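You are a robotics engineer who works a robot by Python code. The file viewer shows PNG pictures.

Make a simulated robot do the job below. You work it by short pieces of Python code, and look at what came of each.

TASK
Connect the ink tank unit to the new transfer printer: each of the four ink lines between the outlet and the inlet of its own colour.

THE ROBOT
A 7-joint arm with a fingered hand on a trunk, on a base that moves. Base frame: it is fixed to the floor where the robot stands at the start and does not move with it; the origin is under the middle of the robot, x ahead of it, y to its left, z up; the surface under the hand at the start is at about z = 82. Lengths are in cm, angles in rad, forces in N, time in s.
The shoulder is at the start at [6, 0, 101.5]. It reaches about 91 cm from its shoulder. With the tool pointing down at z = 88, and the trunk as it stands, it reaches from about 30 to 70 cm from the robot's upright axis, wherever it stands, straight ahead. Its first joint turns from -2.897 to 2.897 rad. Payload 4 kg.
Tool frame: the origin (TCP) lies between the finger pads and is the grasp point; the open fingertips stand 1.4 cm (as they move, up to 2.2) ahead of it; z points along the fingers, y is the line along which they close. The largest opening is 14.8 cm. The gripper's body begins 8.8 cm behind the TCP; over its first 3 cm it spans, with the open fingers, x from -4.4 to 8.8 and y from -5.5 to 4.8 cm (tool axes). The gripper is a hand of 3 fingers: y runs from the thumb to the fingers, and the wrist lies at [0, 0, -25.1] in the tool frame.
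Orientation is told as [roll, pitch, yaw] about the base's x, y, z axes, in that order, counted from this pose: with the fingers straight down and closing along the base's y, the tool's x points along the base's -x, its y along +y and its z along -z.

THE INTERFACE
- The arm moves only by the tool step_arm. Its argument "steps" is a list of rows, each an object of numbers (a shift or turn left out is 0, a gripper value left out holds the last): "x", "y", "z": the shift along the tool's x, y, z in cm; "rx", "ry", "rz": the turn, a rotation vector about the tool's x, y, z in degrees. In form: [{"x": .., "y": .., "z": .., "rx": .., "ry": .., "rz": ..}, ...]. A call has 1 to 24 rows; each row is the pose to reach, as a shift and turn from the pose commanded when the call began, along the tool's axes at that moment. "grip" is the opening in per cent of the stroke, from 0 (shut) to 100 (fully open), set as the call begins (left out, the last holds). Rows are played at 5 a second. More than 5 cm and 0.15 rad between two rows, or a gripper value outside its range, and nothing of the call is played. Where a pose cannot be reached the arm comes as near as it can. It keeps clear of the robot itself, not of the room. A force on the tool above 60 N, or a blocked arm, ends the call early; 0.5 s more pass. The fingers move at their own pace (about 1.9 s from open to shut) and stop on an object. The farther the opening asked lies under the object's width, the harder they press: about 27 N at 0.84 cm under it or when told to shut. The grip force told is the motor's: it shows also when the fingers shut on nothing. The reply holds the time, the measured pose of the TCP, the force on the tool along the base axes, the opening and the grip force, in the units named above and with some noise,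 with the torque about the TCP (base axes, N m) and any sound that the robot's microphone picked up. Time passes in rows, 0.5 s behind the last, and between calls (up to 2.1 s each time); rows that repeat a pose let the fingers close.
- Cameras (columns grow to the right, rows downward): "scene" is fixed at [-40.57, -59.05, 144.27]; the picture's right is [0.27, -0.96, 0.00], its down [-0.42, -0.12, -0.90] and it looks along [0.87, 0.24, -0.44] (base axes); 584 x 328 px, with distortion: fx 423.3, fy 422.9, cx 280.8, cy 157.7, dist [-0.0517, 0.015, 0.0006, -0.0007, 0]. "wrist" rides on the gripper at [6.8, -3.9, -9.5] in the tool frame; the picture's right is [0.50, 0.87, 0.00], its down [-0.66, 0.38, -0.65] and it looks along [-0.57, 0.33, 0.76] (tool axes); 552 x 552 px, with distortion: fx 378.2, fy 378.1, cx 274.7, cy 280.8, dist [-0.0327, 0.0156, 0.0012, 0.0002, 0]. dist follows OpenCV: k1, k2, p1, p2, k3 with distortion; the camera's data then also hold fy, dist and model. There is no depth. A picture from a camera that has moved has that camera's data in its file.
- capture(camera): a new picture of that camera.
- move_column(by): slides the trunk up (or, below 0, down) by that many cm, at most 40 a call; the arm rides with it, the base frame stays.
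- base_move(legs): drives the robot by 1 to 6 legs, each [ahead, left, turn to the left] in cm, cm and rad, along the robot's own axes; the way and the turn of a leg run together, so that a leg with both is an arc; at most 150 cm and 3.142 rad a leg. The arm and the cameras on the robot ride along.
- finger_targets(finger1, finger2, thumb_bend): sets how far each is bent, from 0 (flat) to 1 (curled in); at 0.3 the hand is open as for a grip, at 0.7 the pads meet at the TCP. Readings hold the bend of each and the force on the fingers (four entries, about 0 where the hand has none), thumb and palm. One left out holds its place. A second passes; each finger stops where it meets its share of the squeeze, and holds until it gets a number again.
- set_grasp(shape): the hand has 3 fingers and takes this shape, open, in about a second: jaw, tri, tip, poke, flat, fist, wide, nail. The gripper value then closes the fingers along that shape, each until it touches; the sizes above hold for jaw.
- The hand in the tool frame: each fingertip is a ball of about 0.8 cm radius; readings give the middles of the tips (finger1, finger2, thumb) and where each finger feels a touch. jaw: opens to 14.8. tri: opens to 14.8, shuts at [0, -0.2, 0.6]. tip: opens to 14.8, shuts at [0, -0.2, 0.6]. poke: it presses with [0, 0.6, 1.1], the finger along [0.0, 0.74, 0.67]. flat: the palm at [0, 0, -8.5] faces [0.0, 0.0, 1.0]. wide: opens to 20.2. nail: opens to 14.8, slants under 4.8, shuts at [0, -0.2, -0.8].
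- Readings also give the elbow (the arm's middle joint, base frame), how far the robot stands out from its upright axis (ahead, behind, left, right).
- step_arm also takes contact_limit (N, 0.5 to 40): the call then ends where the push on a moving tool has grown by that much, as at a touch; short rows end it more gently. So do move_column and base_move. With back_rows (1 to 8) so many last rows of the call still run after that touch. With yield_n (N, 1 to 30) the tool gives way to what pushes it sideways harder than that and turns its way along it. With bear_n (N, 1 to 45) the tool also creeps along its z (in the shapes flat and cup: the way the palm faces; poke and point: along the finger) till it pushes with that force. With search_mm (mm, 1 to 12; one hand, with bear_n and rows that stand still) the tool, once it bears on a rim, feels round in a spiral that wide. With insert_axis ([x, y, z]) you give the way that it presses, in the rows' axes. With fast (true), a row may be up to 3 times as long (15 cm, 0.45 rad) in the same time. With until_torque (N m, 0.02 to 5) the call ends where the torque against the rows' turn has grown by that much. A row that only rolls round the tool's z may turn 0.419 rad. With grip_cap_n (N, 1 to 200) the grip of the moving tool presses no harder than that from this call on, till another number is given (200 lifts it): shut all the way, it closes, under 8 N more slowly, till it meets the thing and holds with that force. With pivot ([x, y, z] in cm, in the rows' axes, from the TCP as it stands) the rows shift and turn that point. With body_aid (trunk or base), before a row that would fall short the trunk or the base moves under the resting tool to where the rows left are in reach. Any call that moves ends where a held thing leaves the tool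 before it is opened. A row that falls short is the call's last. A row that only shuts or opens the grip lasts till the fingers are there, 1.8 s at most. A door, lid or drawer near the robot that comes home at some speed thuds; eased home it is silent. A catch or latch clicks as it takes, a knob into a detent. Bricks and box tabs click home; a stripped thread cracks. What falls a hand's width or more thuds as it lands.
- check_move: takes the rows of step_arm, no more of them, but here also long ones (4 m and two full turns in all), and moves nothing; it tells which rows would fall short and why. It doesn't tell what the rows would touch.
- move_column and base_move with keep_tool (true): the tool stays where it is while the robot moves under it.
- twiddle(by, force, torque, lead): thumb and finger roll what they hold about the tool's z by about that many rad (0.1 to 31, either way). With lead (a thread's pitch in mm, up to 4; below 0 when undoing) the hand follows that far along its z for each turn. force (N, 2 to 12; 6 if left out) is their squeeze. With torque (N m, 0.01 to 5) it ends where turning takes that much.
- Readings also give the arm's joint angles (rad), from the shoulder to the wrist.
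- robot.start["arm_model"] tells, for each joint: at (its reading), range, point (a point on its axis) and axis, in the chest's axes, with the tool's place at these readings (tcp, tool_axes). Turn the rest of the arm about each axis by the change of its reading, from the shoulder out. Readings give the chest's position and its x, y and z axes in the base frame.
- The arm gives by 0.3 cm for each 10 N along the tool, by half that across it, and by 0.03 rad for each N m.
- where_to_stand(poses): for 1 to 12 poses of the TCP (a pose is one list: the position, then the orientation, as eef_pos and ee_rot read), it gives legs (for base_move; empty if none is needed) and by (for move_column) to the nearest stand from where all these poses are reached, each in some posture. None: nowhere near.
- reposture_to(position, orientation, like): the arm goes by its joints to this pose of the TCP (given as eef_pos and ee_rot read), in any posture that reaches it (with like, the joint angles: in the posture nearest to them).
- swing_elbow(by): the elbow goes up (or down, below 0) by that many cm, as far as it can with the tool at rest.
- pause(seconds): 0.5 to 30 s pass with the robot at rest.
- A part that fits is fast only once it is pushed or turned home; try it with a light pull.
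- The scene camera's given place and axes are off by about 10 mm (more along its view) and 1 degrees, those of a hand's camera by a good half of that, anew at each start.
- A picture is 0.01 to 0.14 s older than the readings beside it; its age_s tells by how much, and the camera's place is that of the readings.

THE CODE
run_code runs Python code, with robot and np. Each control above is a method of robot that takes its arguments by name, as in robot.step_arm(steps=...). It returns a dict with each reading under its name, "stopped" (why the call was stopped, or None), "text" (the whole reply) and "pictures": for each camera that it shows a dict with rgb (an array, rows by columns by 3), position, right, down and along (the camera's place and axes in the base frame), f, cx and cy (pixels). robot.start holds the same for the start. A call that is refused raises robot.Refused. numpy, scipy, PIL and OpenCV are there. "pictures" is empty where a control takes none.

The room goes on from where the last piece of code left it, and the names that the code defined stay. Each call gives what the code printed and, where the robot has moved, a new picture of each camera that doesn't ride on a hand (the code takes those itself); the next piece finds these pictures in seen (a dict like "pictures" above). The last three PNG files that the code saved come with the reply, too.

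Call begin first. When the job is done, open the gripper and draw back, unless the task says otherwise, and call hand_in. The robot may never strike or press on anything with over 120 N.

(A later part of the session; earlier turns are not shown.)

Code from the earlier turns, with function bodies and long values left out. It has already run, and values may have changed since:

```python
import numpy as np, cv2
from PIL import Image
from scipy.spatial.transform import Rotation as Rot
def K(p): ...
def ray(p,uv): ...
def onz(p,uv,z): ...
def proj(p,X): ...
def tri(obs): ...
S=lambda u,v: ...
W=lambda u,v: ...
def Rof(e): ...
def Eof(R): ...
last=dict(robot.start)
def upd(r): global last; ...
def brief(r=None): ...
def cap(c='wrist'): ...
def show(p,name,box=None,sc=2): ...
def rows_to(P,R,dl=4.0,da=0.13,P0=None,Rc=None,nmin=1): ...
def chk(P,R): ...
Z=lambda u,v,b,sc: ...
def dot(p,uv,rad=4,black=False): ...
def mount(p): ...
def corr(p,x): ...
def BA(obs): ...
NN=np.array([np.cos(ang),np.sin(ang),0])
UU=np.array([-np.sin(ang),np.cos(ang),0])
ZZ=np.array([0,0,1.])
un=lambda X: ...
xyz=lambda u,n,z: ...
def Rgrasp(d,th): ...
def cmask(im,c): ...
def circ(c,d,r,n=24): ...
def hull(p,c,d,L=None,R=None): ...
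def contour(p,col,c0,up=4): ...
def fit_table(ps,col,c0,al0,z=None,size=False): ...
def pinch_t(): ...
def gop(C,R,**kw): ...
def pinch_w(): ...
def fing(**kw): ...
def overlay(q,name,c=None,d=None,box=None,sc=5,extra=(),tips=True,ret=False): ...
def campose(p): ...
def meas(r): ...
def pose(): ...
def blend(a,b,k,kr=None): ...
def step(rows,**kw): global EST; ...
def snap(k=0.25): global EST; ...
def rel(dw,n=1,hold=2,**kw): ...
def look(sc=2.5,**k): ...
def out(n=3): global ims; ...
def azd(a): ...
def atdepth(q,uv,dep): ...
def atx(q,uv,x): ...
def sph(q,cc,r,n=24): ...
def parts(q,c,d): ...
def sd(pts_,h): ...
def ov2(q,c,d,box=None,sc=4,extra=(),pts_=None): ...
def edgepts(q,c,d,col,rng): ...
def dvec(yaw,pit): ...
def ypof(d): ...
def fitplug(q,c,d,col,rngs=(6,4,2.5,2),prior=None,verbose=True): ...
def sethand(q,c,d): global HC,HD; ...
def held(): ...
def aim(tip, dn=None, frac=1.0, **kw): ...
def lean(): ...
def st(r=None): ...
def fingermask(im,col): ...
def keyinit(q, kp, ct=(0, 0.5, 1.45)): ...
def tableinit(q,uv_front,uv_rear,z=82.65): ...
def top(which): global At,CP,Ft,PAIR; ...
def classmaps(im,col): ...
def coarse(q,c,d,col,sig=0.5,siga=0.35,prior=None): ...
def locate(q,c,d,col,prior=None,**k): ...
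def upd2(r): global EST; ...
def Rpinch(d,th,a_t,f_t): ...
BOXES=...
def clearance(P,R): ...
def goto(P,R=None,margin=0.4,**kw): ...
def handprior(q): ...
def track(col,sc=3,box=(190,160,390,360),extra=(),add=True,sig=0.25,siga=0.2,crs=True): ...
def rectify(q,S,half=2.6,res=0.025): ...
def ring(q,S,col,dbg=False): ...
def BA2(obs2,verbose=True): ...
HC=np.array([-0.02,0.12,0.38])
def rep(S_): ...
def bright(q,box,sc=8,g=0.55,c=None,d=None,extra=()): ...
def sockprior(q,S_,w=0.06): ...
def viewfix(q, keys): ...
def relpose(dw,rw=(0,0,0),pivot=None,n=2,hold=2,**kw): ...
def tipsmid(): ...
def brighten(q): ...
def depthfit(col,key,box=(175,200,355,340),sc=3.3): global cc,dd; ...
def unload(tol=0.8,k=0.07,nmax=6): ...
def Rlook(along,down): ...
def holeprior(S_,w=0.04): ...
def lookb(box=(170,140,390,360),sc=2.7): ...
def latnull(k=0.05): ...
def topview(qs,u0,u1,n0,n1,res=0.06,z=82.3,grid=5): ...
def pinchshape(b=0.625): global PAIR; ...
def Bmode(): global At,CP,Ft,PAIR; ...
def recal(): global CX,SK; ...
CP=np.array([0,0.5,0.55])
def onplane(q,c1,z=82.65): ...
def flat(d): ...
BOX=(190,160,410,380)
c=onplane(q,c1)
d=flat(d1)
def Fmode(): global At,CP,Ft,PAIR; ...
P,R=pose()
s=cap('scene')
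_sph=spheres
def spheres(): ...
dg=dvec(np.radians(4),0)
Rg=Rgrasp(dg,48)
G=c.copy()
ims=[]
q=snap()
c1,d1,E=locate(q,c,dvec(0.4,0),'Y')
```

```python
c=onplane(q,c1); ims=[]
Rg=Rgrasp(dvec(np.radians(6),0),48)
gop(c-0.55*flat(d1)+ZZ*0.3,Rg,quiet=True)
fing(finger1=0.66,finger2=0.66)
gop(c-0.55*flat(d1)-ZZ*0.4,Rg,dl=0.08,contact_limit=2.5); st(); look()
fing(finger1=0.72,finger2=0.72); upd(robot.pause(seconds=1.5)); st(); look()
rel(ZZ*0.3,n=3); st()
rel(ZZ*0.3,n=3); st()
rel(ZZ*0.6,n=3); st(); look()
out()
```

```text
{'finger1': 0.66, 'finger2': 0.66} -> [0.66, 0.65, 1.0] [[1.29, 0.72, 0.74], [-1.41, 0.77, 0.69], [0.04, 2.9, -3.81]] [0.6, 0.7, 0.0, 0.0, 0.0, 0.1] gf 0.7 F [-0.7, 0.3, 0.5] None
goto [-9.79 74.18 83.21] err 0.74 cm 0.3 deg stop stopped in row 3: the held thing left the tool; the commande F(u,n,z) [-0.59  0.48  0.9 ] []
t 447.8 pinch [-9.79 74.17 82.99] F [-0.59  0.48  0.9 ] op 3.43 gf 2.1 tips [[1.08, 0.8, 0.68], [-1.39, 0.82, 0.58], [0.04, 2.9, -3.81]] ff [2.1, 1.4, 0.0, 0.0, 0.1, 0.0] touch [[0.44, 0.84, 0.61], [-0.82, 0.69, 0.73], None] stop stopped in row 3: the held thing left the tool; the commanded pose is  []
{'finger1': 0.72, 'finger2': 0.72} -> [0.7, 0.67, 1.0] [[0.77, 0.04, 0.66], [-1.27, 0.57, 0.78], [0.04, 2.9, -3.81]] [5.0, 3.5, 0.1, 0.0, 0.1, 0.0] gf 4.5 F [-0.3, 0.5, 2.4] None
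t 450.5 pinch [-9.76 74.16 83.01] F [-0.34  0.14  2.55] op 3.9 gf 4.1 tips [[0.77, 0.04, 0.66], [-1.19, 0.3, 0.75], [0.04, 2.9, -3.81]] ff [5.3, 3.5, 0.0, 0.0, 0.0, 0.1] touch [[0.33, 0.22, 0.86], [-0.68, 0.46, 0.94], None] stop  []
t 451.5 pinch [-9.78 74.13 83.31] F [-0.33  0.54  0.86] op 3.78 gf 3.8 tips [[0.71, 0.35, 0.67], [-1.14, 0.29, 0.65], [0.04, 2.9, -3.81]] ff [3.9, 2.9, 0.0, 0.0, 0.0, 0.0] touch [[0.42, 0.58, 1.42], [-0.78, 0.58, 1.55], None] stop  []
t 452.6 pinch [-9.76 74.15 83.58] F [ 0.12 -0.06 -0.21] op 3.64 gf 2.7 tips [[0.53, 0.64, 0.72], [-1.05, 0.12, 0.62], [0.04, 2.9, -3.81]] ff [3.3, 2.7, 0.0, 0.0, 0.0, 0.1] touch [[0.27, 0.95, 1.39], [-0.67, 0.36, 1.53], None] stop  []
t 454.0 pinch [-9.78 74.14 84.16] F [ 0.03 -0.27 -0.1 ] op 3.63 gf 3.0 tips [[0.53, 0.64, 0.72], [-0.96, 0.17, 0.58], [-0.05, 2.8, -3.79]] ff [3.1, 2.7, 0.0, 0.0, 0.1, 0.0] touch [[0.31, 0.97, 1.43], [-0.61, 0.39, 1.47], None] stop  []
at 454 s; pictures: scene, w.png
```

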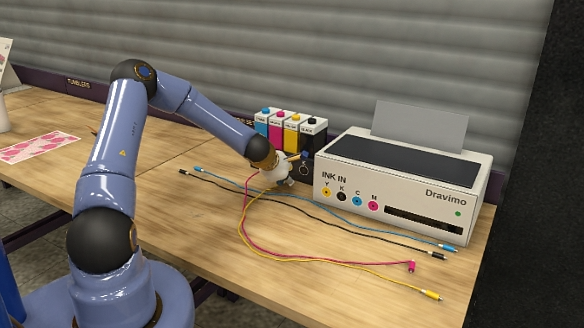

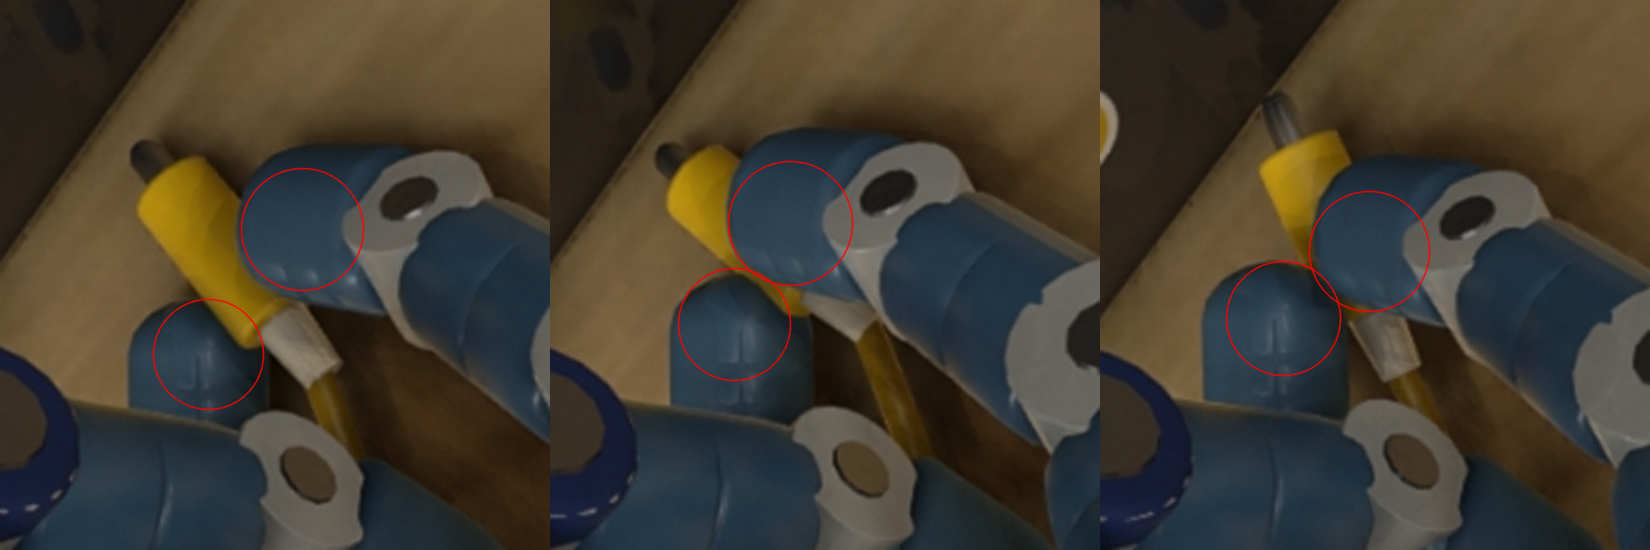

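```python
def descend(zmin,lim=2.0,dl=0.1):
    for it in range(5):
        dz=pinch_w()[2]-zmin
        if dz<0.03: return False
        r=rel(-ZZ*dz,n=min(22,max(2,int(dz/dl))),hold=1,contact_limit=lim)
        if r['stopped'] and 'held thing' in r['stopped']: continue
        return bool(r['stopped'])
descend(82.9,1.5); st(); fing(finger1=0.625,finger2=0.625)
rel(ZZ*0.3-NN*0.3); ims=[]
q=snap(); c1,d1,E=locate(q,c,NN,'Y'); ims.append(ov2(q,c1,d1,BOX,2.5,pts_=E)); c=onplane(q,c1); d=flat(d1); print(un(c))
y_=np.clip(ypof(d)[0],-0.35,0.1); Rg=Rgrasp(dvec(y_,0),48)
gop(c-0.6*d+ZZ*0.6,Rg,quiet=True); fing(finger1=0.645,finger2=0.645)
descend(82.3,2.5); st(); look(); out()
```

```text
t 456.2 pinch [-9.74 74.13 83.39] F [-0.16  0.15  2.  ] op 3.74 gf 2.7 tips [[0.51, 0.45, 0.74], [-0.81, -0.16, 0.45], [-0.02, 2.8, -4.02]] ff [2.1, 3.1, 0.1, 0.1, 0.0, 0.1] touch [[0.09, 0.78, 1.43], [-0.35, 0.21, 1.31], None] stop stopped in row 9: the force on the tool changed by as much as was aske []
{'finger1': 0.625, 'finger2': 0.625} -> [0.62, 0.62, 1.0] [[1.91, 1.07, 0.58], [-1.91, 1.04, 0.63], [0.03, 2.89, -3.82]] [0.0, 0.1, 0.0, 0.0, 0.0, 0.0] gf 0.1 F [0.2, 1.1, 0.1] None
fit Y centre [-9.13 75.25 82.56] tool [-0.46  0.61  2.45] yaw -12.8 pitch -0.2 tip [-9.63 77.44 82.55] med 0.23 [153, 34, 48]
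[-9.19 75.21 82.65]
{'finger1': 0.645, 'finger2': 0.645} -> [0.64, 0.64, 1.0] [[1.55, 0.9, 0.57], [-1.5, 0.98, 0.64], [0.03, 2.89, -3.82]] [0.0, 0.0, 0.2, 0.0, 0.0, 0.0] gf 0.0 F [0.1, 0.9, 0.2] None
t 462.0 pinch [-9.16 74.62 83.03] F [0.11 0.38 3.9 ] op 3.51 gf 1.4 tips [[1.64, 1.06, 0.53], [-1.76, 0.91, 0.76], [0.03, 2.89, -3.82]] ff [2.1, 1.7, 0.1, 0.0, 0.0, 0.0] touch [[1.87, 1.7, 1.09], [-1.37, 1.29, 1.58], None] stop stopped in row 6: the force on the tool changed by as much as was aske []
at 462 s; pictures: scene, w.png
```

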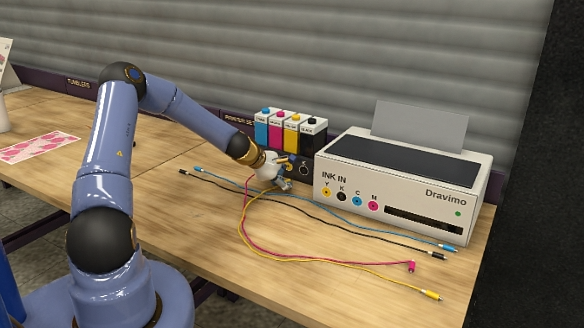

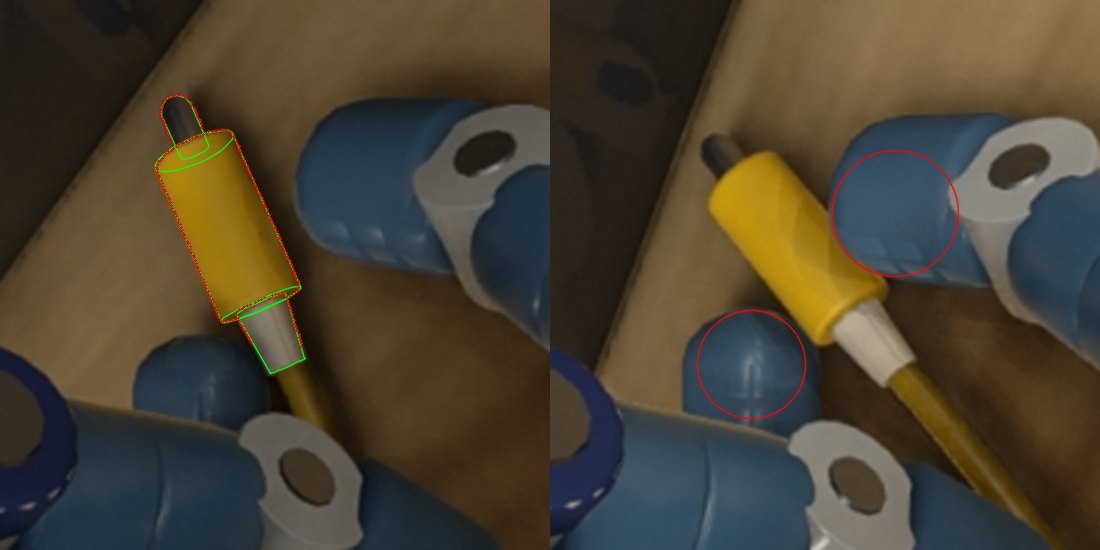

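```python
ims=[]
fing(finger1=0.657,finger2=0.657); rel(-ZZ*0.15); st()
fing(finger1=0.667,finger2=0.667); rel(-ZZ*0.12); st(); look()
fing(finger1=0.715,finger2=0.715); upd(robot.pause(seconds=1.5)); st(); look()
rel(ZZ*0.3,n=3); st()
rel(ZZ*0.3,n=3); st()
rel(ZZ*0.6,n=3); st(); look()
out()
```

```text
{'finger1': 0.657, 'finger2': 0.657} -> [0.65, 0.65, 1.0] [[1.52, 0.89, 0.56], [-1.46, 0.83, 0.61], [0.03, 2.89, -3.82]] [0.6, 0.1, 0.0, 0.0, 0.1, 0.0] gf 0.3 F [-1.0, 0.3, 1.3] None
t 464.3 pinch [-9.13 74.63 82.92] F [ 0.71 -0.56  2.49] op 3.43 gf 2.6 tips [[1.42, 1.03, 0.46], [-1.43, 0.81, 0.69], [0.03, 2.89, -3.82]] ff [3.1, 1.6, 0.1, 0.0, 0.0, 0.0] touch [[1.84, 1.64, 0.99], [-1.06, 1.17, 1.59], None] stop  []
{'finger1': 0.667, 'finger2': 0.667} -> [0.65, 0.66, 1.0] [[1.55, 0.9, 0.5], [-1.14, 0.81, 0.63], [0.03, 2.89, -3.82]] [3.3, 0.4, 0.0, 0.0, 0.0, 0.1] gf 2.1 F [-0.5, -0.9, 3.8] None
t 466.8 pinch [-9.21 74.59 82.83] F [0.46 0.69 2.03] op 3.47 gf 2.2 tips [[1.43, 0.88, 0.46], [-1.2, 0.68, 0.72], [0.03, 2.89, -3.82]] ff [3.4, 0.7, 0.1, 0.0, 0.0, 0.0] touch [[1.76, 1.46, 1.06], [-1.31, 1.18, 1.17], None] stop stopped in row 3: the held thing left the tool; the commanded pose is  []
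{'finger1': 0.715, 'finger2': 0.715} -> [0.71, 0.73, 1.0] [[0.44, 0.68, 0.53], [-0.43, -0.28, 0.19], [-0.03, 2.8, -4.0]] [0.0, 0.0, 0.0, 0.0, 0.0, 0.1] gf 0.0 F [0.2, -1.0, 2.7] None
t 470.5 pinch [-9.17 74.59 82.85] F [-1.17 -0.98  7.42] op 3.7 gf 0.0 tips [[0.58, 0.36, 0.49], [-1.18, 0.3, 0.74], [-0.03, 2.8, -4.0]] ff [0.0, 0.6, 0.0, 0.0, 0.0, 0.0] touch [None, [-3.07, 1.07, -0.05], None] stop  []
t 472.3 pinch [-9.07 74.59 83.15] F [-0.14 -0.02 -0.22] op 3.62 gf 0.0 tips [[0.76, 0.36, 0.53], [-0.73, 0.18, 0.49], [-0.02, 2.8, -3.84]] ff [0.1, 0.0, 0.0, 0.0, 0.0, 0.0] touch None stop  []
t 473.5 pinch [-9.06 74.59 83.43] F [-0.19  0.37  0.17] op 3.69 gf 0.0 tips [[0.76, 0.36, 0.53], [-0.73, 0.18, 0.49], [0.06, 2.82, -3.95]] ff [0.0, 0.0, 0.0, 0.1, 0.0, 0.0] touch None stop  []
t 475.0 pinch [-9.11 74.57 84.01] F [-0.04 -0.01  0.35] op 3.65 gf 0.1 tips [[0.76, 0.36, 0.53], [-0.73, 0.18, 0.49], [0.06, 2.82, -3.95]] ff [0.0, 0.0, 0.0, 0.0, 0.1, 0.1] touch None stop  []
at 475 s; pictures: scene, w.png
```

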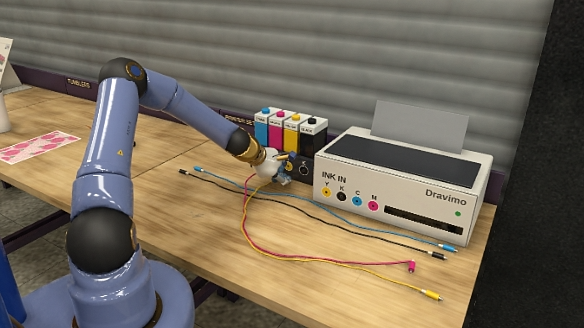

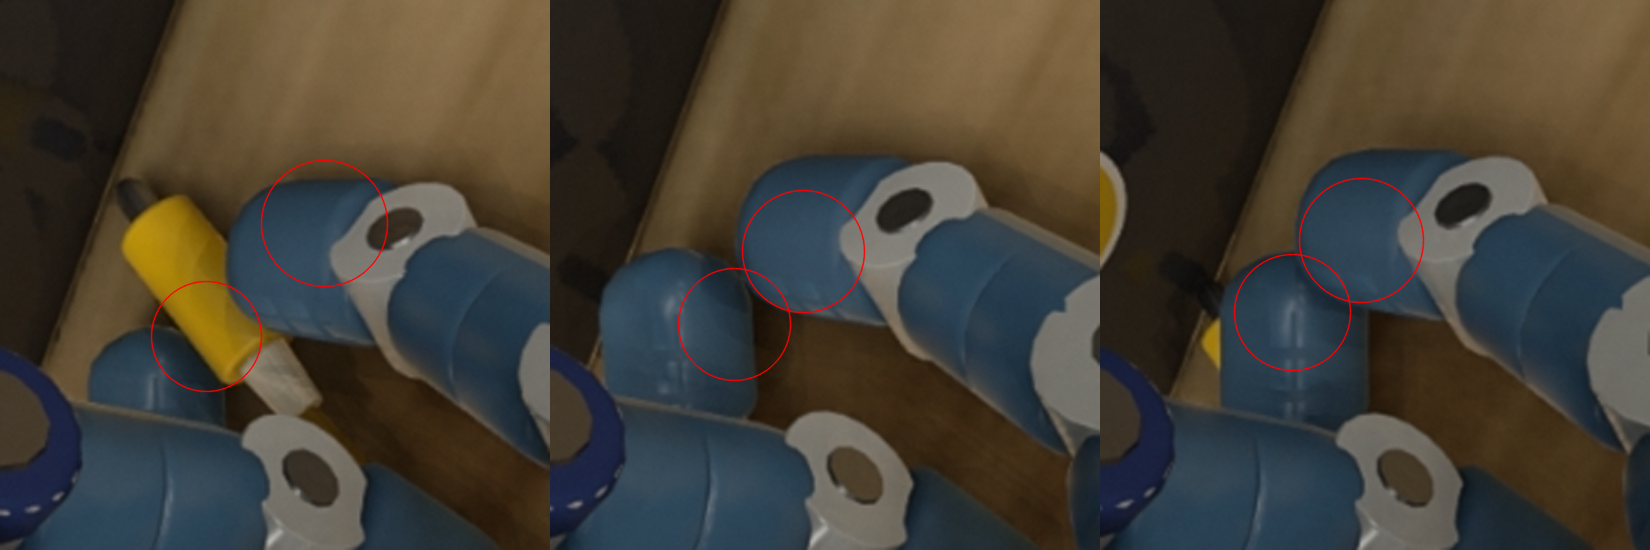

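```python
P,R=pose(); goto(P-NN*3+ZZ*2.5,R,dl=1); fing(finger1=0.55,finger2=0.55)
gop(xyz(-8,65,93),Rgrasp(NN,48)); step([{}]*4,grip=100)
q=snap(); show(q,'w0.png',None,1.5)
Image.fromarray(topview([q],-22,6,58,80,0.025)).save('w.png')
```

```text
goto [-9.11 71.63 87.47] err 0.29 cm 0.0 deg stop  F(u,n,z) [-0.11 -0.33 -0.01] []
{'finger1': 0.55, 'finger2': 0.55} -> [0.55, 0.55, 1.0] [[2.99, 1.75, 0.62], [-3.09, 1.7, 0.63], [-0.02, 2.83, -3.97]] [0.1, 0.0, 0.0, 0.0, 0.1, 0.0] gf 0.0 F [0.2, -0.4, -0.3] None
goto [-8.   65.06 93.96] err 0.14 cm 0.2 deg stop  F(u,n,z) [ 0.43 -1.04  0.15] []
at 481 s; pictures: scene, w0.png, w.png
```

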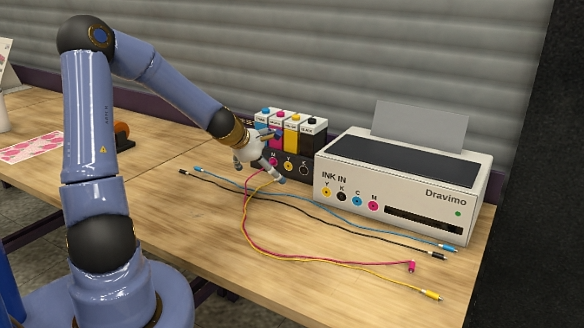

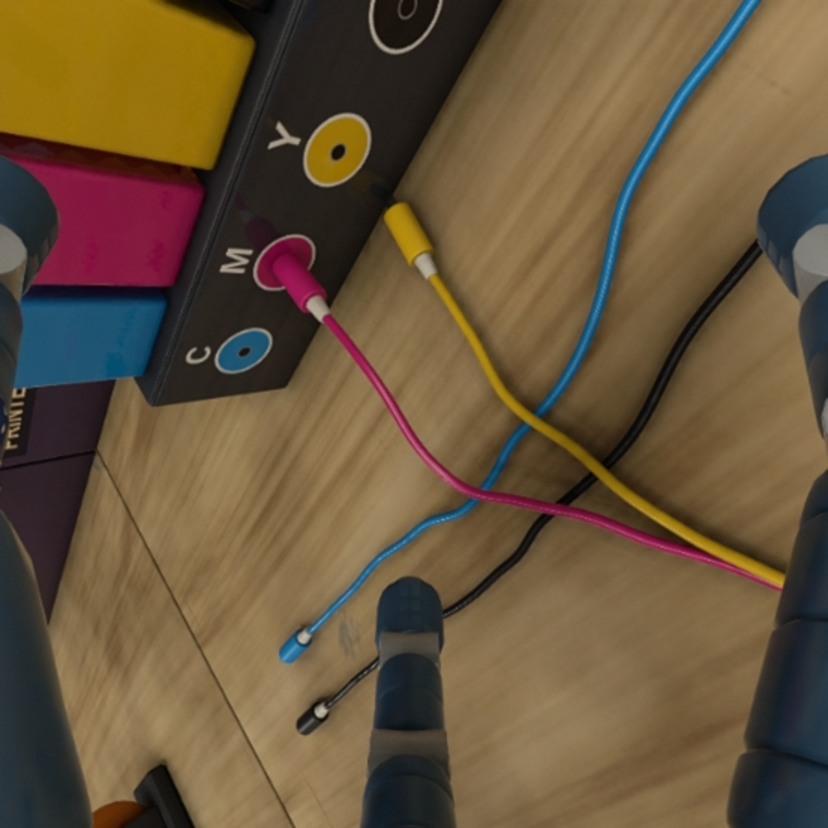

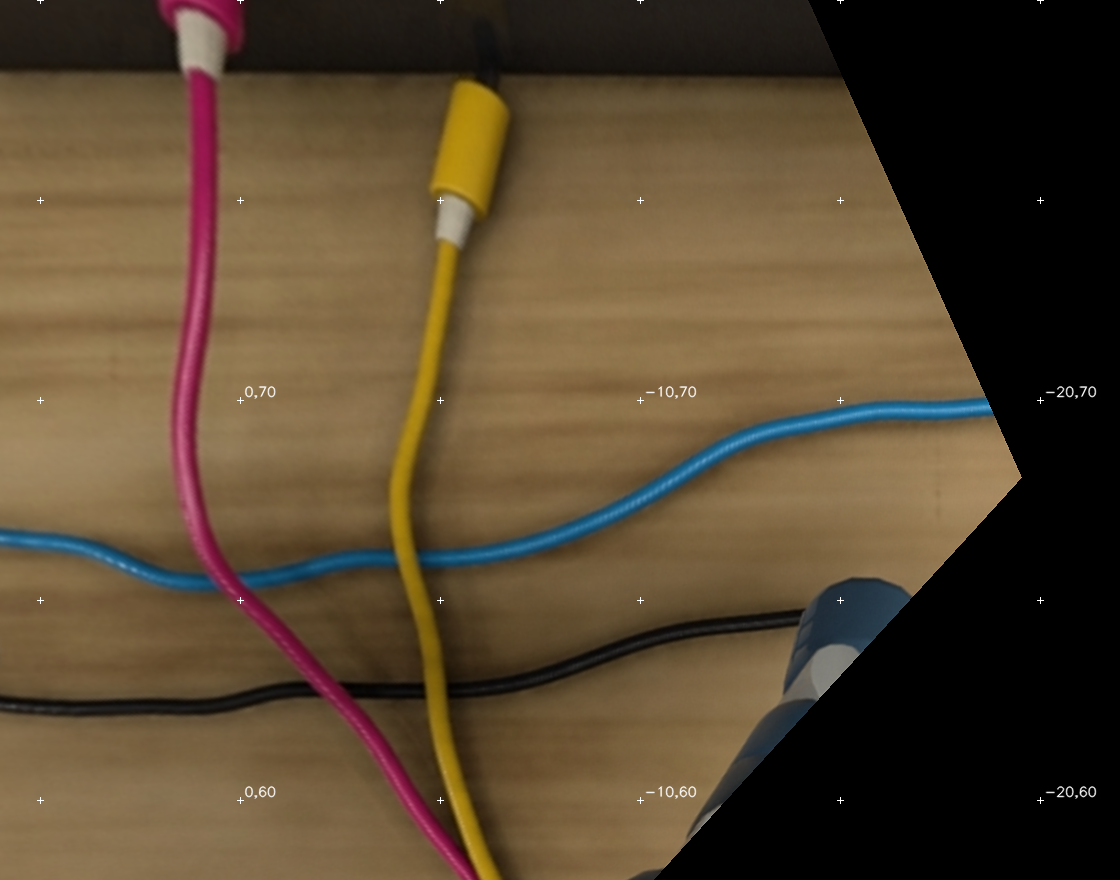

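```python
def repost(P,R,like=None):
    kw={} if like is None else {'like':like}
    r=robot.reposture_to(position=[float(v) for v in P],orientation=[float(v) for v in Eof(R)],**kw); upd2(r); step([{}]*2)
    print('repost',r['stopped'],last['joint angles'],'elbow',un(np.array(last['elbow'])))
goto(xyz(-8,54,102),pose()[1])
pinchshape(0.69); CP=np.array([0,0.5,0.55]); Rg=Rgrasp(UU,25)
repost(xyz(-6,54,102),Rg,[-0.3,0.8,-0.7,1.4,0.9,1.2,-2.1])
T=xyz(-4.8,72.2,83.3)
gop(T-NN*4+ZZ*8-UU*1.5,Rg); gop(T+ZZ*2.5-UU*1.0,Rg,dl=1.5)
gop(T+ZZ*1.2,Rg,dl=0.5); descend(82.9,2); st(); ims=[]; look()
rel(-UU*1.6-NN*1.9,n=8); st(); look()
rel(-UU*2.2-NN*2.0,n=8); st()
rel(ZZ*6,n=4); q=snap(); ims.append(cv2.resize(q['rgb'],(550,550))); out()
```

```text
goto [ -8.  54. 102.] err 0.30 cm 0.1 deg stop  F(u,n,z) [-0.15 -0.48 -0.15] []
{'finger1': 0.69, 'finger2': 0.69, 'thumb_bend': 1.0} -> [0.69, 0.69, 1.0] [[0.78, 0.5, 0.59], [-0.94, 0.49, 0.62], [-0.01, 2.78, -3.57]] [0.0, 0.0, 0.0, 0.0, 0.0, 0.0] gf 0.0 F [0.0, 0.3, -0.4] None
repost None [-0.579, 0.351, -0.866, 1.689, 0.695, 1.41, -2.023] elbow [ -6.52  23.7  132.04]
goto [-6.99 68.2  91.59] err 0.10 cm 0.3 deg stop  F(u,n,z) [-0.13  0.52 -0.32] []
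goto [-6.49 72.2  86.09] err 0.18 cm 0.3 deg stop  F(u,n,z) [0.12 0.3  0.1 ] []
goto [-5.49 72.2  84.79] err 0.20 cm 0.3 deg stop  F(u,n,z) [-0.13 -0.05 -0.1 ] []
t 502.2 pinch [-4.76 72.3  83.17] F [ 0.07 -0.12  1.7 ] op 3.75 gf 0.0 tips [[0.78, 0.5, 0.59], [-0.74, 0.43, 0.51], [0.0, 2.83, -3.98]] ff [0.0, 0.0, 0.0, 0.0, 0.0, 0.0] touch None stop stopped in row 17: the force on the tool changed by as much as was ask []
t 504.3 pinch [-6.4  70.34 83.17] F [0.27 0.17 0.59] op 3.7 gf 0.1 tips [[0.78, 0.5, 0.59], [-0.74, 0.43, 0.51], [0.0, 2.83, -3.98]] ff [0.0, 0.0, 0.0, 0.0, 0.0, 0.1] touch None stop  []
t 506.8 pinch [-8.58 68.3  83.21] F [0.32 0.34 0.37] op 3.61 gf 0.1 tips [[0.78, 0.5, 0.59], [-0.74, 0.43, 0.51], [0.0, 2.83, -3.98]] ff [0.0, 0.0, 0.0, 0.1, 0.0, 0.0] touch None stop  []
at 508 s; pictures: scene, w.png
```

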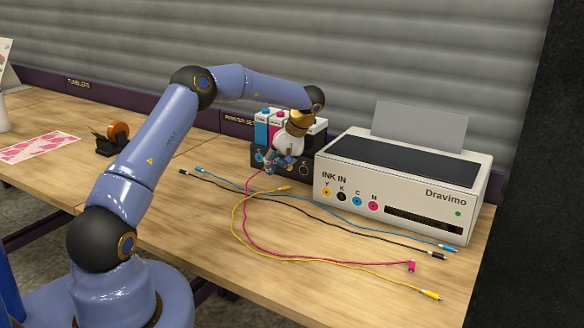

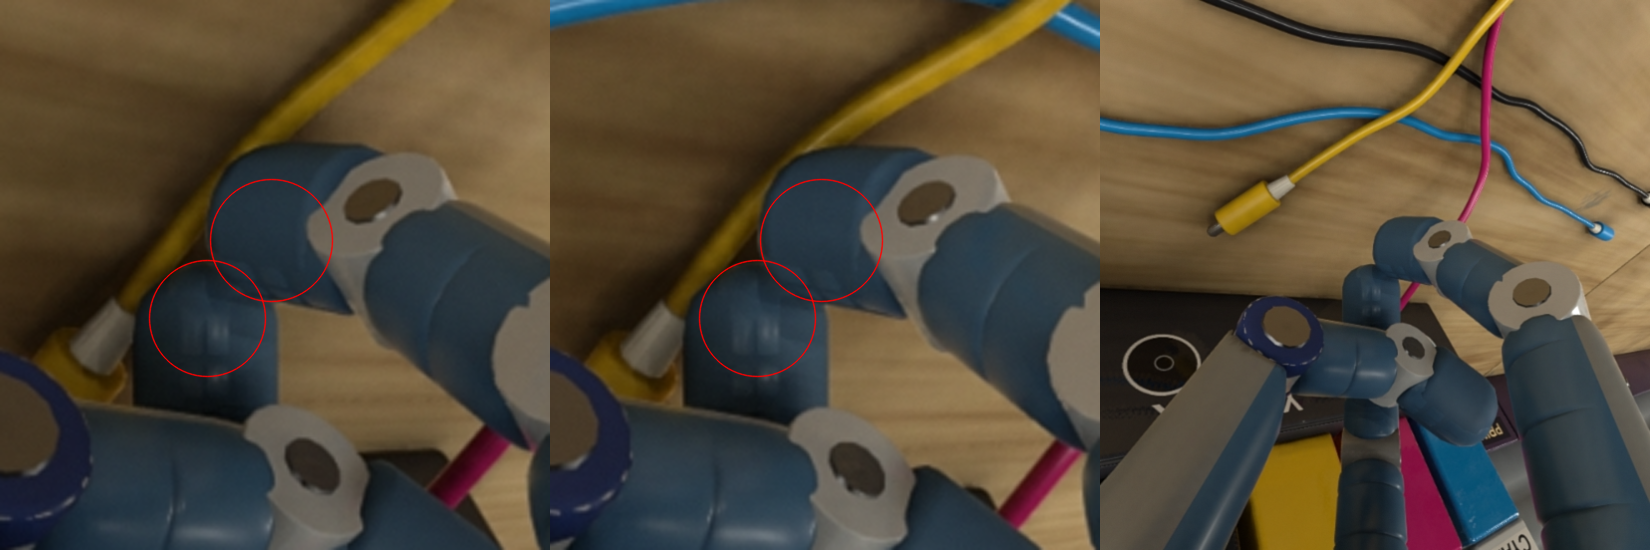

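```python
k_=552/550
c1,d1,E=locate(q,*tableinit(q,((1226-1100)*k_,222*k_),((1268-1100)*k_,195*k_)),'Y'); c=onplane(q,c1); d=flat(d1); print(un(c))
def RA(d,sign=-1):
    x=sign*flat(d); z=-ZZ; return np.stack([x,np.cross(z,x),z],1)
goto(xyz(-8,62,98),pose()[1])
step([{}]*2,grip=30); upd(robot.set_grasp(shape='nail')); step([{}]*4,grip=17); st()
CP=np.array([0,-0.5,-0.8]); Rg=RA(d)
gop(xyz(-8,64,98),Rg); print(last['joint angles'],clearance(c-Rg@CP,Rg),chk(c-Rg@CP+ZZ*0.4,Rg))
gop(c+ZZ*3.0,Rg,dl=2)
q=snap(); c1,d1,E=locate(q,c,d,'Y'); print(un(onplane(q,c1))); Image.fromarray(ov2(q,c1,d1,(50,50,500,500),2.3,pts_=E)).save('w.png')
```

```text
fit Y centre [-10.81  71.8   82.39] tool [-3.47 -4.44  5.77] yaw -35.4 pitch 1.7 tip [-12.11  73.63  82.46] med 0.21 [132, 30, 45]
[-10.92  71.61  82.65]
goto [-8. 62. 98.] err 0.29 cm 0.1 deg stop  F(u,n,z) [-0.06 -0.47  0.26] []
t 514.8 pinch [-7.49 62.01 97.64] F [ 0.06 -0.07  0.1 ] op 2.39 gf 0.1 tips [[1.71, 1.12, -0.85], [-1.72, 0.98, -0.77], [0.05, -2.16, -0.78]] ff [0.0, 0.0, 0.1, 0.0, 0.0, 0.0] touch None stop  []
goto [-7.59 64.29 97.2 ] err 0.20 cm 0.2 deg stop  F(u,n,z) [ 0.14 -0.03  0.3 ] []
[-0.627, 0.764, -0.981, 1.26, 0.618, 1.426, -1.255] (np.float64(0.2773494128202032), 'f2mid-tank') every row is in reach
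fingertips at the last pose, as now bent (base frame): [[65.8, -28.0, 83.1], [68.1, -30.8, 83.1], [64.6, -31.2, 83.1]]
Traceback (most recent call last):
  File "code92", line 10, in <module>
    gop(c+ZZ*3.0,Rg,dl=2)
    ~~~^^^^^^^^^^^^^^^^^^
  File "code12", line 7, in gop
    def gop(C,R,**kw): return goto(np.array(C)-R@CP,R,**kw)
                              ~~~~^^^^^^^^^^^^^^^^^^^^^^^^^
  File "code52", line 25, in goto
    if worst[0]<min(margin,c0-0.05): raise RuntimeError('clearance %.2f %s'%worst)
                                     ^^^^^^^^^^^^^^^^^^^^^^^^^^^^^^^^^^^^^^^^^^^^^
RuntimeError: clearance 0.28 f2mid-tank
at 517 s; pictures: scene
```

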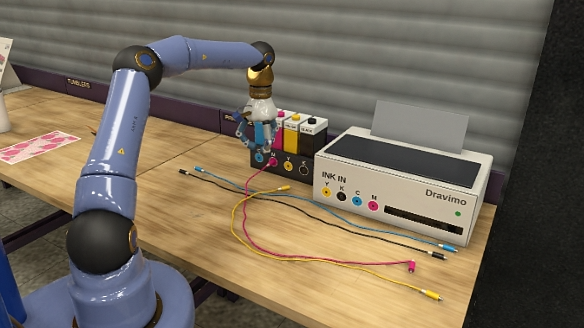

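```python
EF={'f1':np.array([np.cos(np.pi/6),.5,0]),'f2':np.array([-np.cos(np.pi/6),.5,0]),'th':np.array([0,-1.,0])}
def RA(side,finger):
    # vertical hand with `finger` standing toward the world direction `side`
    s_=flat(side); e=EF[finger]
    return np.stack([s_,np.cross(-ZZ,s_),-ZZ],1)@np.stack([e,np.cross(ZZ,e),ZZ],1).T
left=np.cross(ZZ,d); Rg=RA(left,'f1'); CP=0.5*EF['f1']+[0,0,-0.8]
print(clearance(c-Rg@CP,Rg),chk(c-Rg@CP+ZZ*0.4,Rg))
gop(xyz(-9,66,96),Rg); gop(c+ZZ*3.0,Rg,dl=2); print(last['joint angles'])
q=snap(); c1,d1,E=locate(q,c,d,'Y'); print(un(onplane(q,c1))); Image.fromarray(ov2(q,c1,d1,(50,50,500,500),2.3,pts_=E)).save('w.png')
```

```text
(np.float64(1.9329167057471297), 'palm-tank') every row is in reach
fingertips at the last pose, as now bent (base frame): [[67.0, -29.3, 83.1], [65.6, -32.7, 83.1], [63.5, -29.9, 83.1]]
goto [-9.41 65.71 95.2 ] err 0.12 cm 0.3 deg stop  F(u,n,z) [-0.02 -0.13  0.11] []
goto [-11.33  71.32  84.85] err 0.24 cm 0.3 deg stop  F(u,n,z) [ 0.39  0.41 -0.66] []
[-0.443, 1.131, -1.018, 1.044, 0.906, 1.372, -0.311]
fit Y centre [-10.98  71.69  82.63] tool [0.34 0.45 2.18] yaw -34.1 pitch 0.8 tip [-12.24  73.55  82.66] med 0.23 [120, 0, 67]
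[-10.96  71.68  82.65]
at 521 s; pictures: scene, w.png
```

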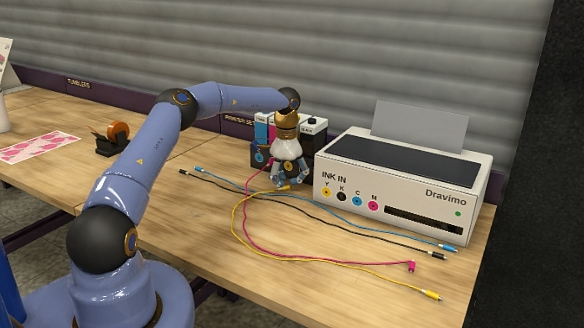

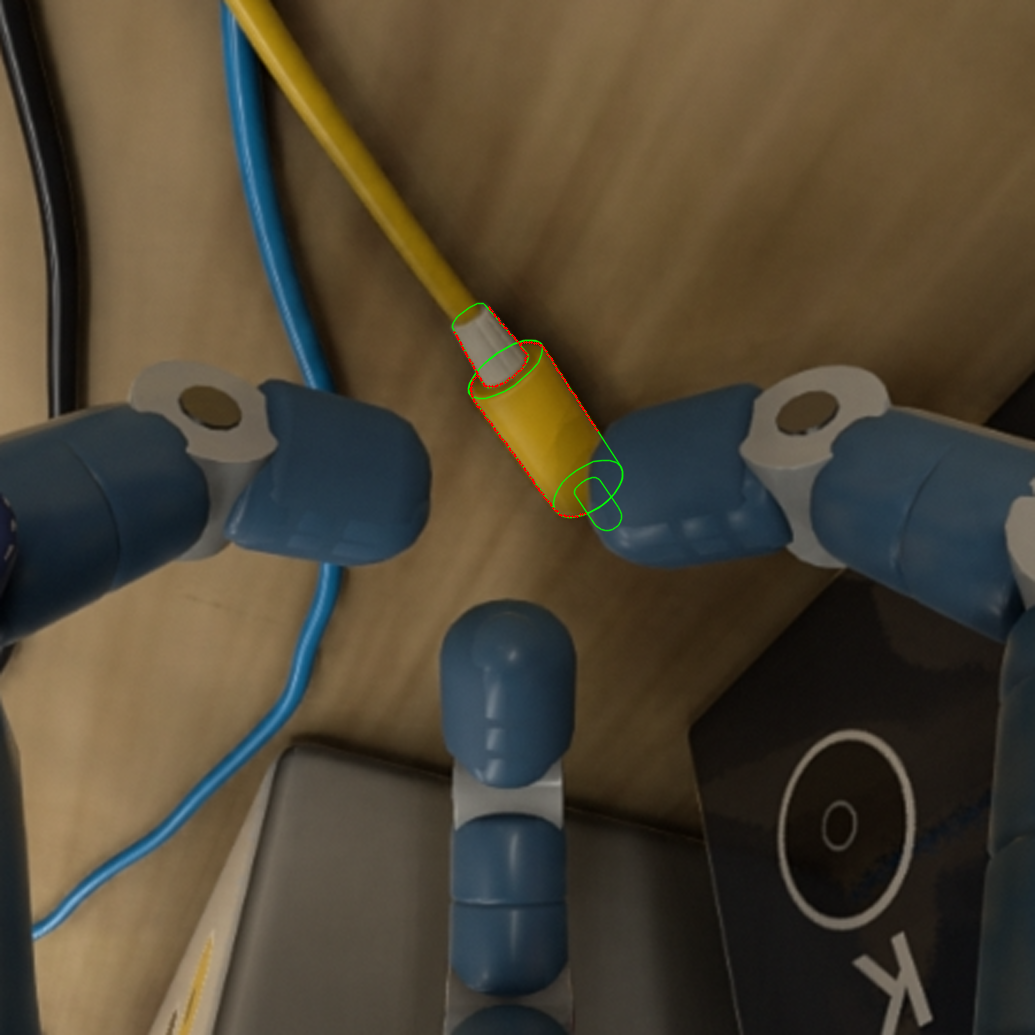

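```python
c=onplane(q,c1); ims=[]; BOX=(165,170,385,390)
gop(c+ZZ*1.2,Rg,dl=1,quiet=True); descend(82.3,2.5,0.15); st(); look()
step([{}]*8,grip=0,grip_cap_n=6,bear_n=3); st(); look()
rel(ZZ*0.8,n=2); st(); rel(ZZ*0.8,n=2); st(); look(); out()
```

```text
t 524.0 pinch [-10.9   71.8   82.79] F [ 0.12 -0.66  2.  ] op 2.43 gf 0.0 tips [[1.79, 1.05, -0.83], [-1.72, 1.01, -0.79], [0.05, -1.98, -0.76]] ff [0.2, 0.2, 0.1, 0.1, 0.4, 0.0] touch [None, None, [0.01, -1.93, 0.02]] stop stopped in row 9: the force on the tool changed by as much as was aske []
t 526.2 pinch [-11.    71.76  82.55] F [0.08 0.32 1.97] op 1.64 gf 5.6 tips [[1.36, 0.72, -0.84], [-1.31, 0.69, -0.81], [-0.14, -1.43, -0.99]] ff [6.1, 4.8, 0.1, 0.1, 1.2, 0.0] touch [[0.98, 0.41, -0.71], [-0.83, 0.59, -0.74], [0.53, -1.14, -0.97]] stop  []
t 527.5 pinch [-11.    71.78  83.39] F [-0.11  0.04 -0.25] op 1.67 gf 4.4 tips [[1.36, 0.72, -0.84], [-1.29, 0.7, -0.85], [-0.14, -1.43, -0.99]] ff [4.0, 3.2, 0.0, 0.0, 0.9, 0.0] touch [[0.9, 0.41, -0.88], [-0.68, 0.63, -0.92], [0.46, -1.25, -0.85]] stop  []
t 528.6 pinch [-10.99  71.79  84.2 ] F [ 0.   -0.02 -0.03] op 1.67 gf 4.1 tips [[1.36, 0.72, -0.84], [-1.29, 0.7, -0.85], [0.05, -1.5, -0.92]] ff [3.4, 2.8, 0.0, 0.0, 0.6, 0.0] touch [[0.95, 0.39, -0.91], [-0.7, 0.69, -0.9], [0.35, -1.31, -0.93]] stop  []
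at 529 s; pictures: scene, w.png
```

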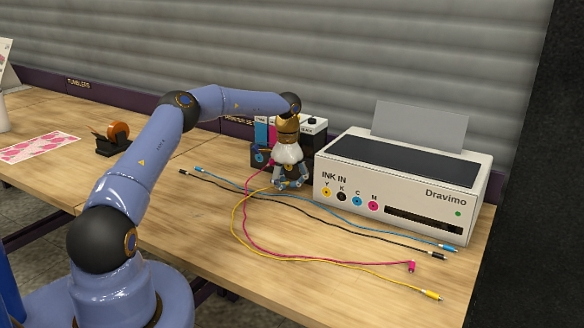

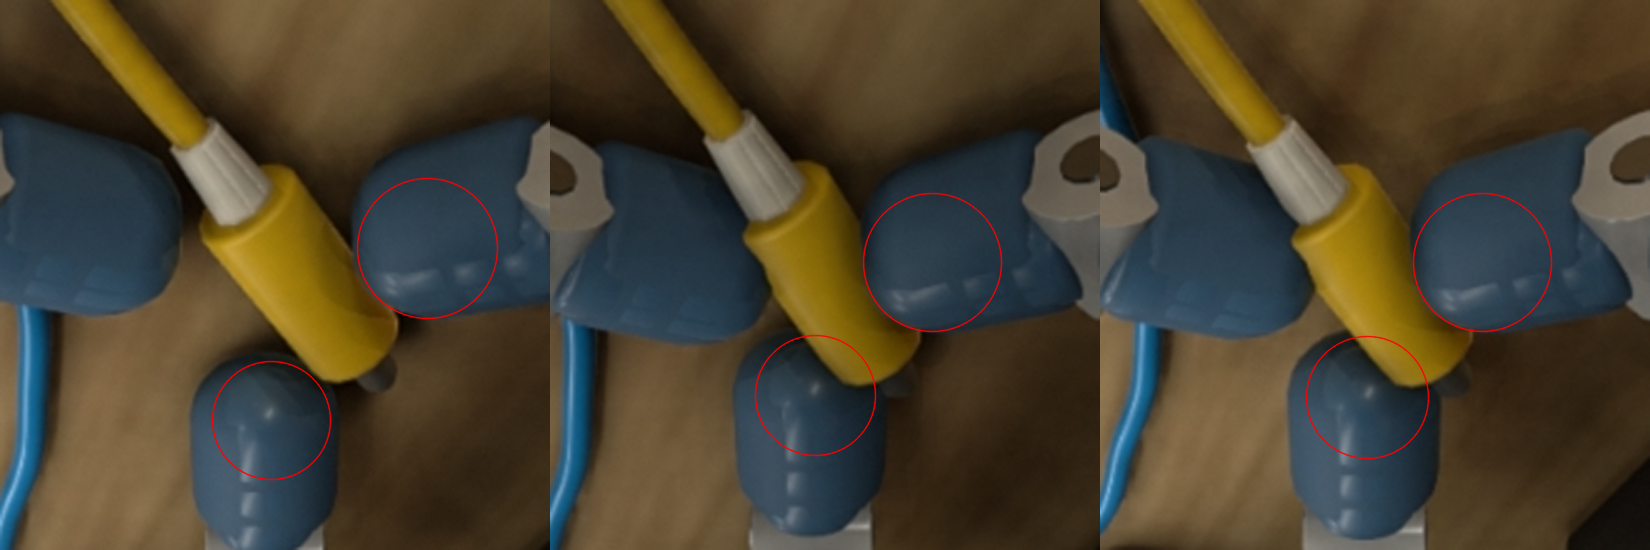

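```python
rel(ZZ*2.0,n=3); q=snap(); PAIR=[0,1]
cH,dH,E=locate(q,pinch_w(),d,'Y'); sethand(q,cH,dH)
def cable_pts(q,col,z=82.23,step_=6):
    m=classmaps(q['rgb'],col)[0]>0
    from scipy import ndimage
    dt=ndimage.distance_transform_edt(m); mx=(dt>=ndimage.maximum_filter(dt,3))&(dt>1.4)
    yy,xx=np.nonzero(mx); return np.array([un(onz(q,(x,y),z)) for x,y in zip(xx,yy)])
cp=cable_pts(q,'C'); 
for u_ in range(-20,-3,2):
    m=(np.abs(cp[:,0]-u_)<0.6)&(cp[:,1]<72); print(u_,np.round(np.median(cp[m,1]),2) if m.any() else None)
Image.fromarray(topview([q],-22,0,58,78,0.025)).save('w.png')
```

```text
fit Y centre [-11.    71.39  86.  ] tool [ 0.38 -0.12 -0.61] yaw -35.7 pitch 1.3 tip [-12.31  73.22  86.05] med 0.24 [81, 18, 62]
-20 69.8
-18 69.72
-16 None
-14 None
-12 68.33
-10 67.24
-8 66.03
-6 65.67
-4 None
at 530 s; pictures: scene, w.png
```

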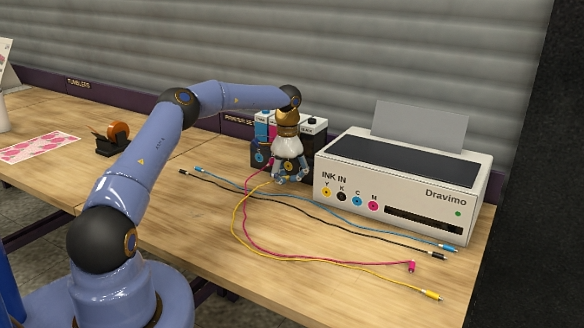

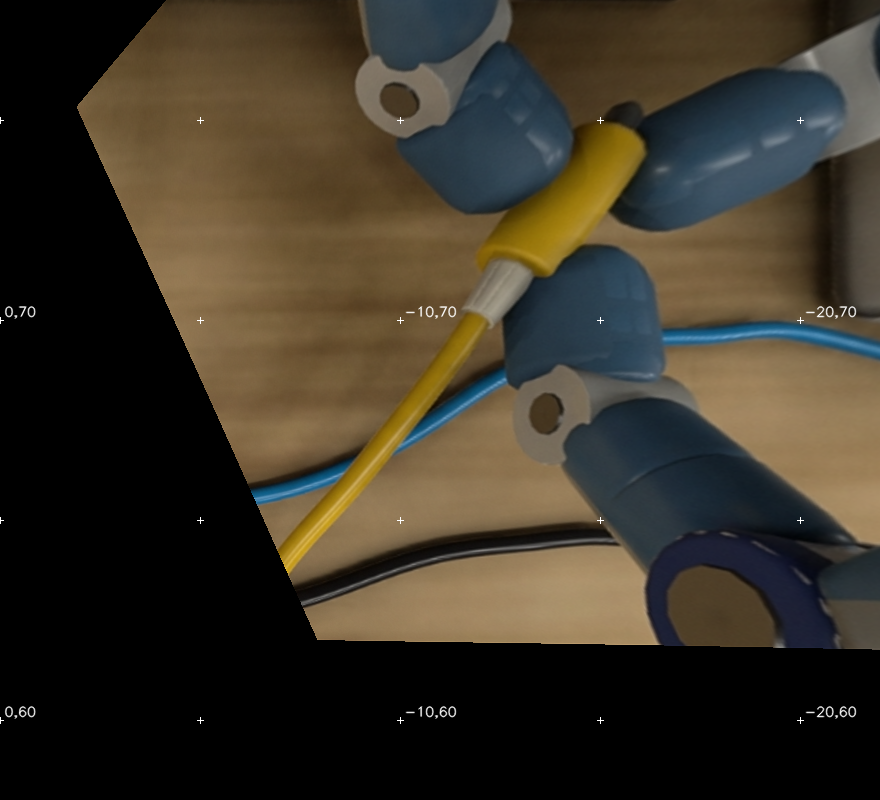

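```python
def carry(cw,yaw,**kw):
    P,R=pose(); c_,d_=held(); Rn=Rot.from_rotvec(ZZ*(yaw-ypof(d_)[0])).as_matrix()@R
    return goto(cw-Rn@HC,Rn,**kw)
HC=HC+ (pose()[1].T@(q['position']-cH))*0.02
carry(xyz(-10.6,66.3,85.0),np.radians(-16),dl=1,da=0.06)
carry(xyz(-11.05,67.95,84.0),np.radians(-16),dl=0.7); ims=[]; look()
descend(82.8,1.5); st(); print(un(held()[0])); look()
rel(ZZ*0.1); step([{}]*4,grip=24); st(); goto(pose()[0]+ZZ*2.5,dl=0.8)
q=snap(); c1,d1,E=locate(q,xyz(-11.05,67.95,83.1),dvec(np.radians(-16),0),'Y'); ims.append(ov2(q,c1,d1,BOX,2.5,pts_=E)); out()
```

```text
goto [-11.04  66.61  84.22] err 0.13 cm 0.1 deg stop  F(u,n,z) [ 0.32 -0.09 -0.23] []
goto [-11.49  68.26  83.22] err 0.14 cm 0.1 deg stop  F(u,n,z) [0.04 0.49 0.07] []
t 535.6 pinch [-11.09  68.39  82.91] F [ 1.14 -0.02  0.7 ] op 1.62 gf 3.8 tips [[1.44, 0.73, -0.93], [-1.29, 0.7, -0.85], [-0.01, -1.37, -1.01]] ff [3.5, 3.1, 0.0, 0.0, 0.8, 0.0] touch [[0.76, 0.44, -0.92], [-0.64, 0.7, -0.95], [0.36, -1.27, -0.91]] stop stopped in row 11: the force on the tool changed by as much as was ask []
[-11.13  67.94  82.89]
t 538.3 pinch [-11.08  68.41  83.08] F [-0.05 -0.09 -0.13] op 3.47 gf 0.0 tips [[2.15, 1.31, -0.8], [-2.15, 1.24, -0.79], [0.05, -2.73, -0.79]] ff [0.0, 0.1, 0.0, 0.1, 0.0, 0.1] touch None stop  []
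goto [-11.56  68.27  84.78] err 0.17 cm 0.0 deg stop  F(u,n,z) [-0.15  0.28  0.34] []
fit Y centre [-11.18  67.99  82.98] tool [ 0.43 -0.21  1.84] yaw -24.8 pitch -2.4 tip [-12.12  70.03  82.89] med 0.02 [134, 22, 69]
at 540 s; pictures: scene, w.png
```

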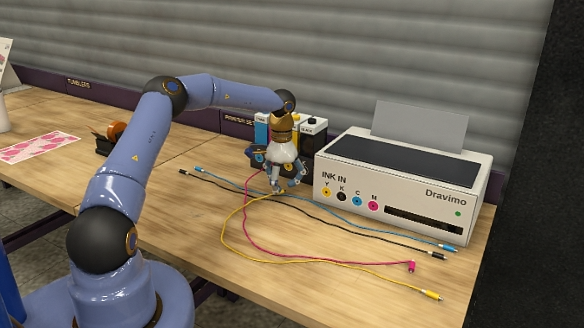

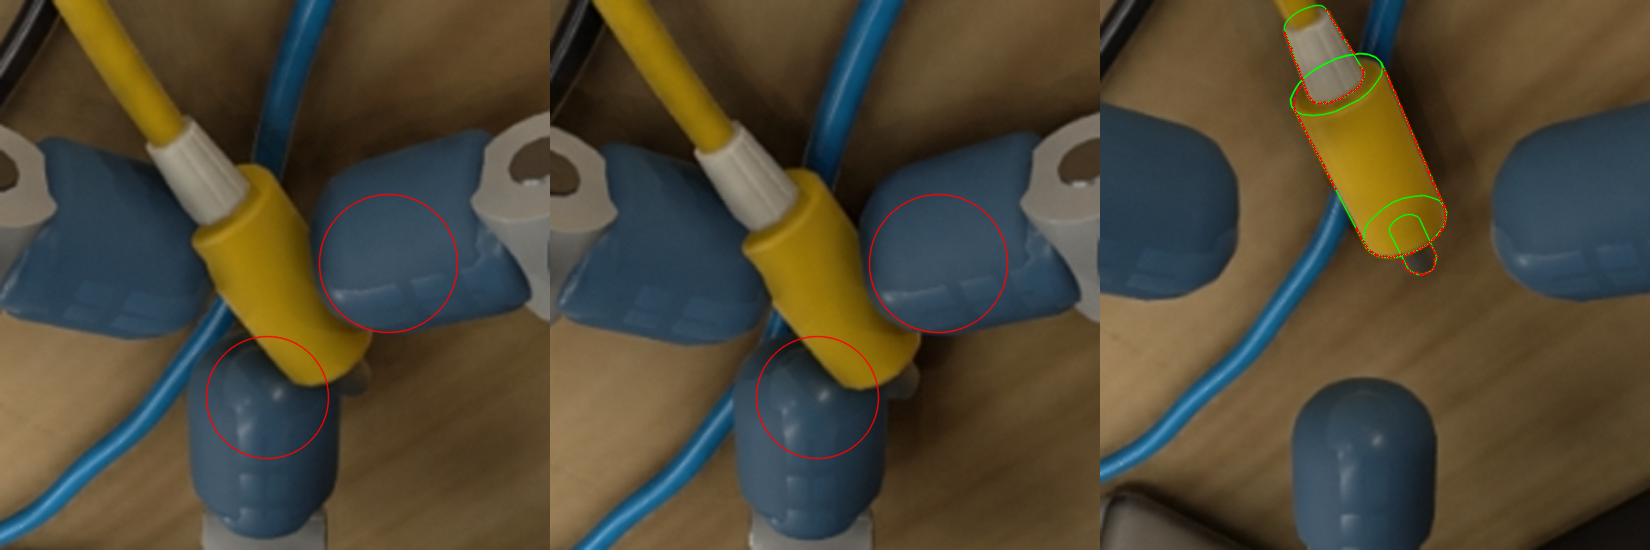

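```python
import inspect
print(last['text'])
print(un(c1),np.degrees(ypof(d1)))
```

```text
time_s: 539.6
eef_pos: [62.39, -30.14, 84.94]
ee_rot: [-0.002, 0.0, -1.613]
ft_force: [-0.4, -0.1, 0.1]
mean force: [0.23, -0.22, 0.34]
torque: [-0.03, 0.01, 0.0]
opening: 3.47
gripper_force: 0.2
shape: nail
bend: [0.65, 0.65, 0.53]
finger forces: [0.0, 0.1, 0.0, 0.1, 0.0, 0.1]
fingertips: [[2.15, 1.31, -0.8], [-2.15, 1.24, -0.79], [0.05, -2.73, -0.79]]
joint angles: [-0.497, 1.025, -0.96, 1.237, 0.819, 1.274, -0.684]
elbow: [37.05, -11.27, 116.96]
joints allow a turn about the tool's z of: [3.84, -3.142]
trunk travel left (down, up): [-44.9, 14.1]
robot x, y, heading: [1.67, -13.17, -0.28]
stands out: [69.3, 33.2, 31.8, 27.3]
chest position: [1.33, -12.9, 101.34]
chest axes: [[0.9608, -0.2774, -0.0001], [0.2774, 0.9608, -0.0001], [0.0002, 0.0001, 1.0]]
[-11.18  67.99  82.98] [-24.78  -2.43]
at 540 s; pictures: none, as the robot has not moved
```

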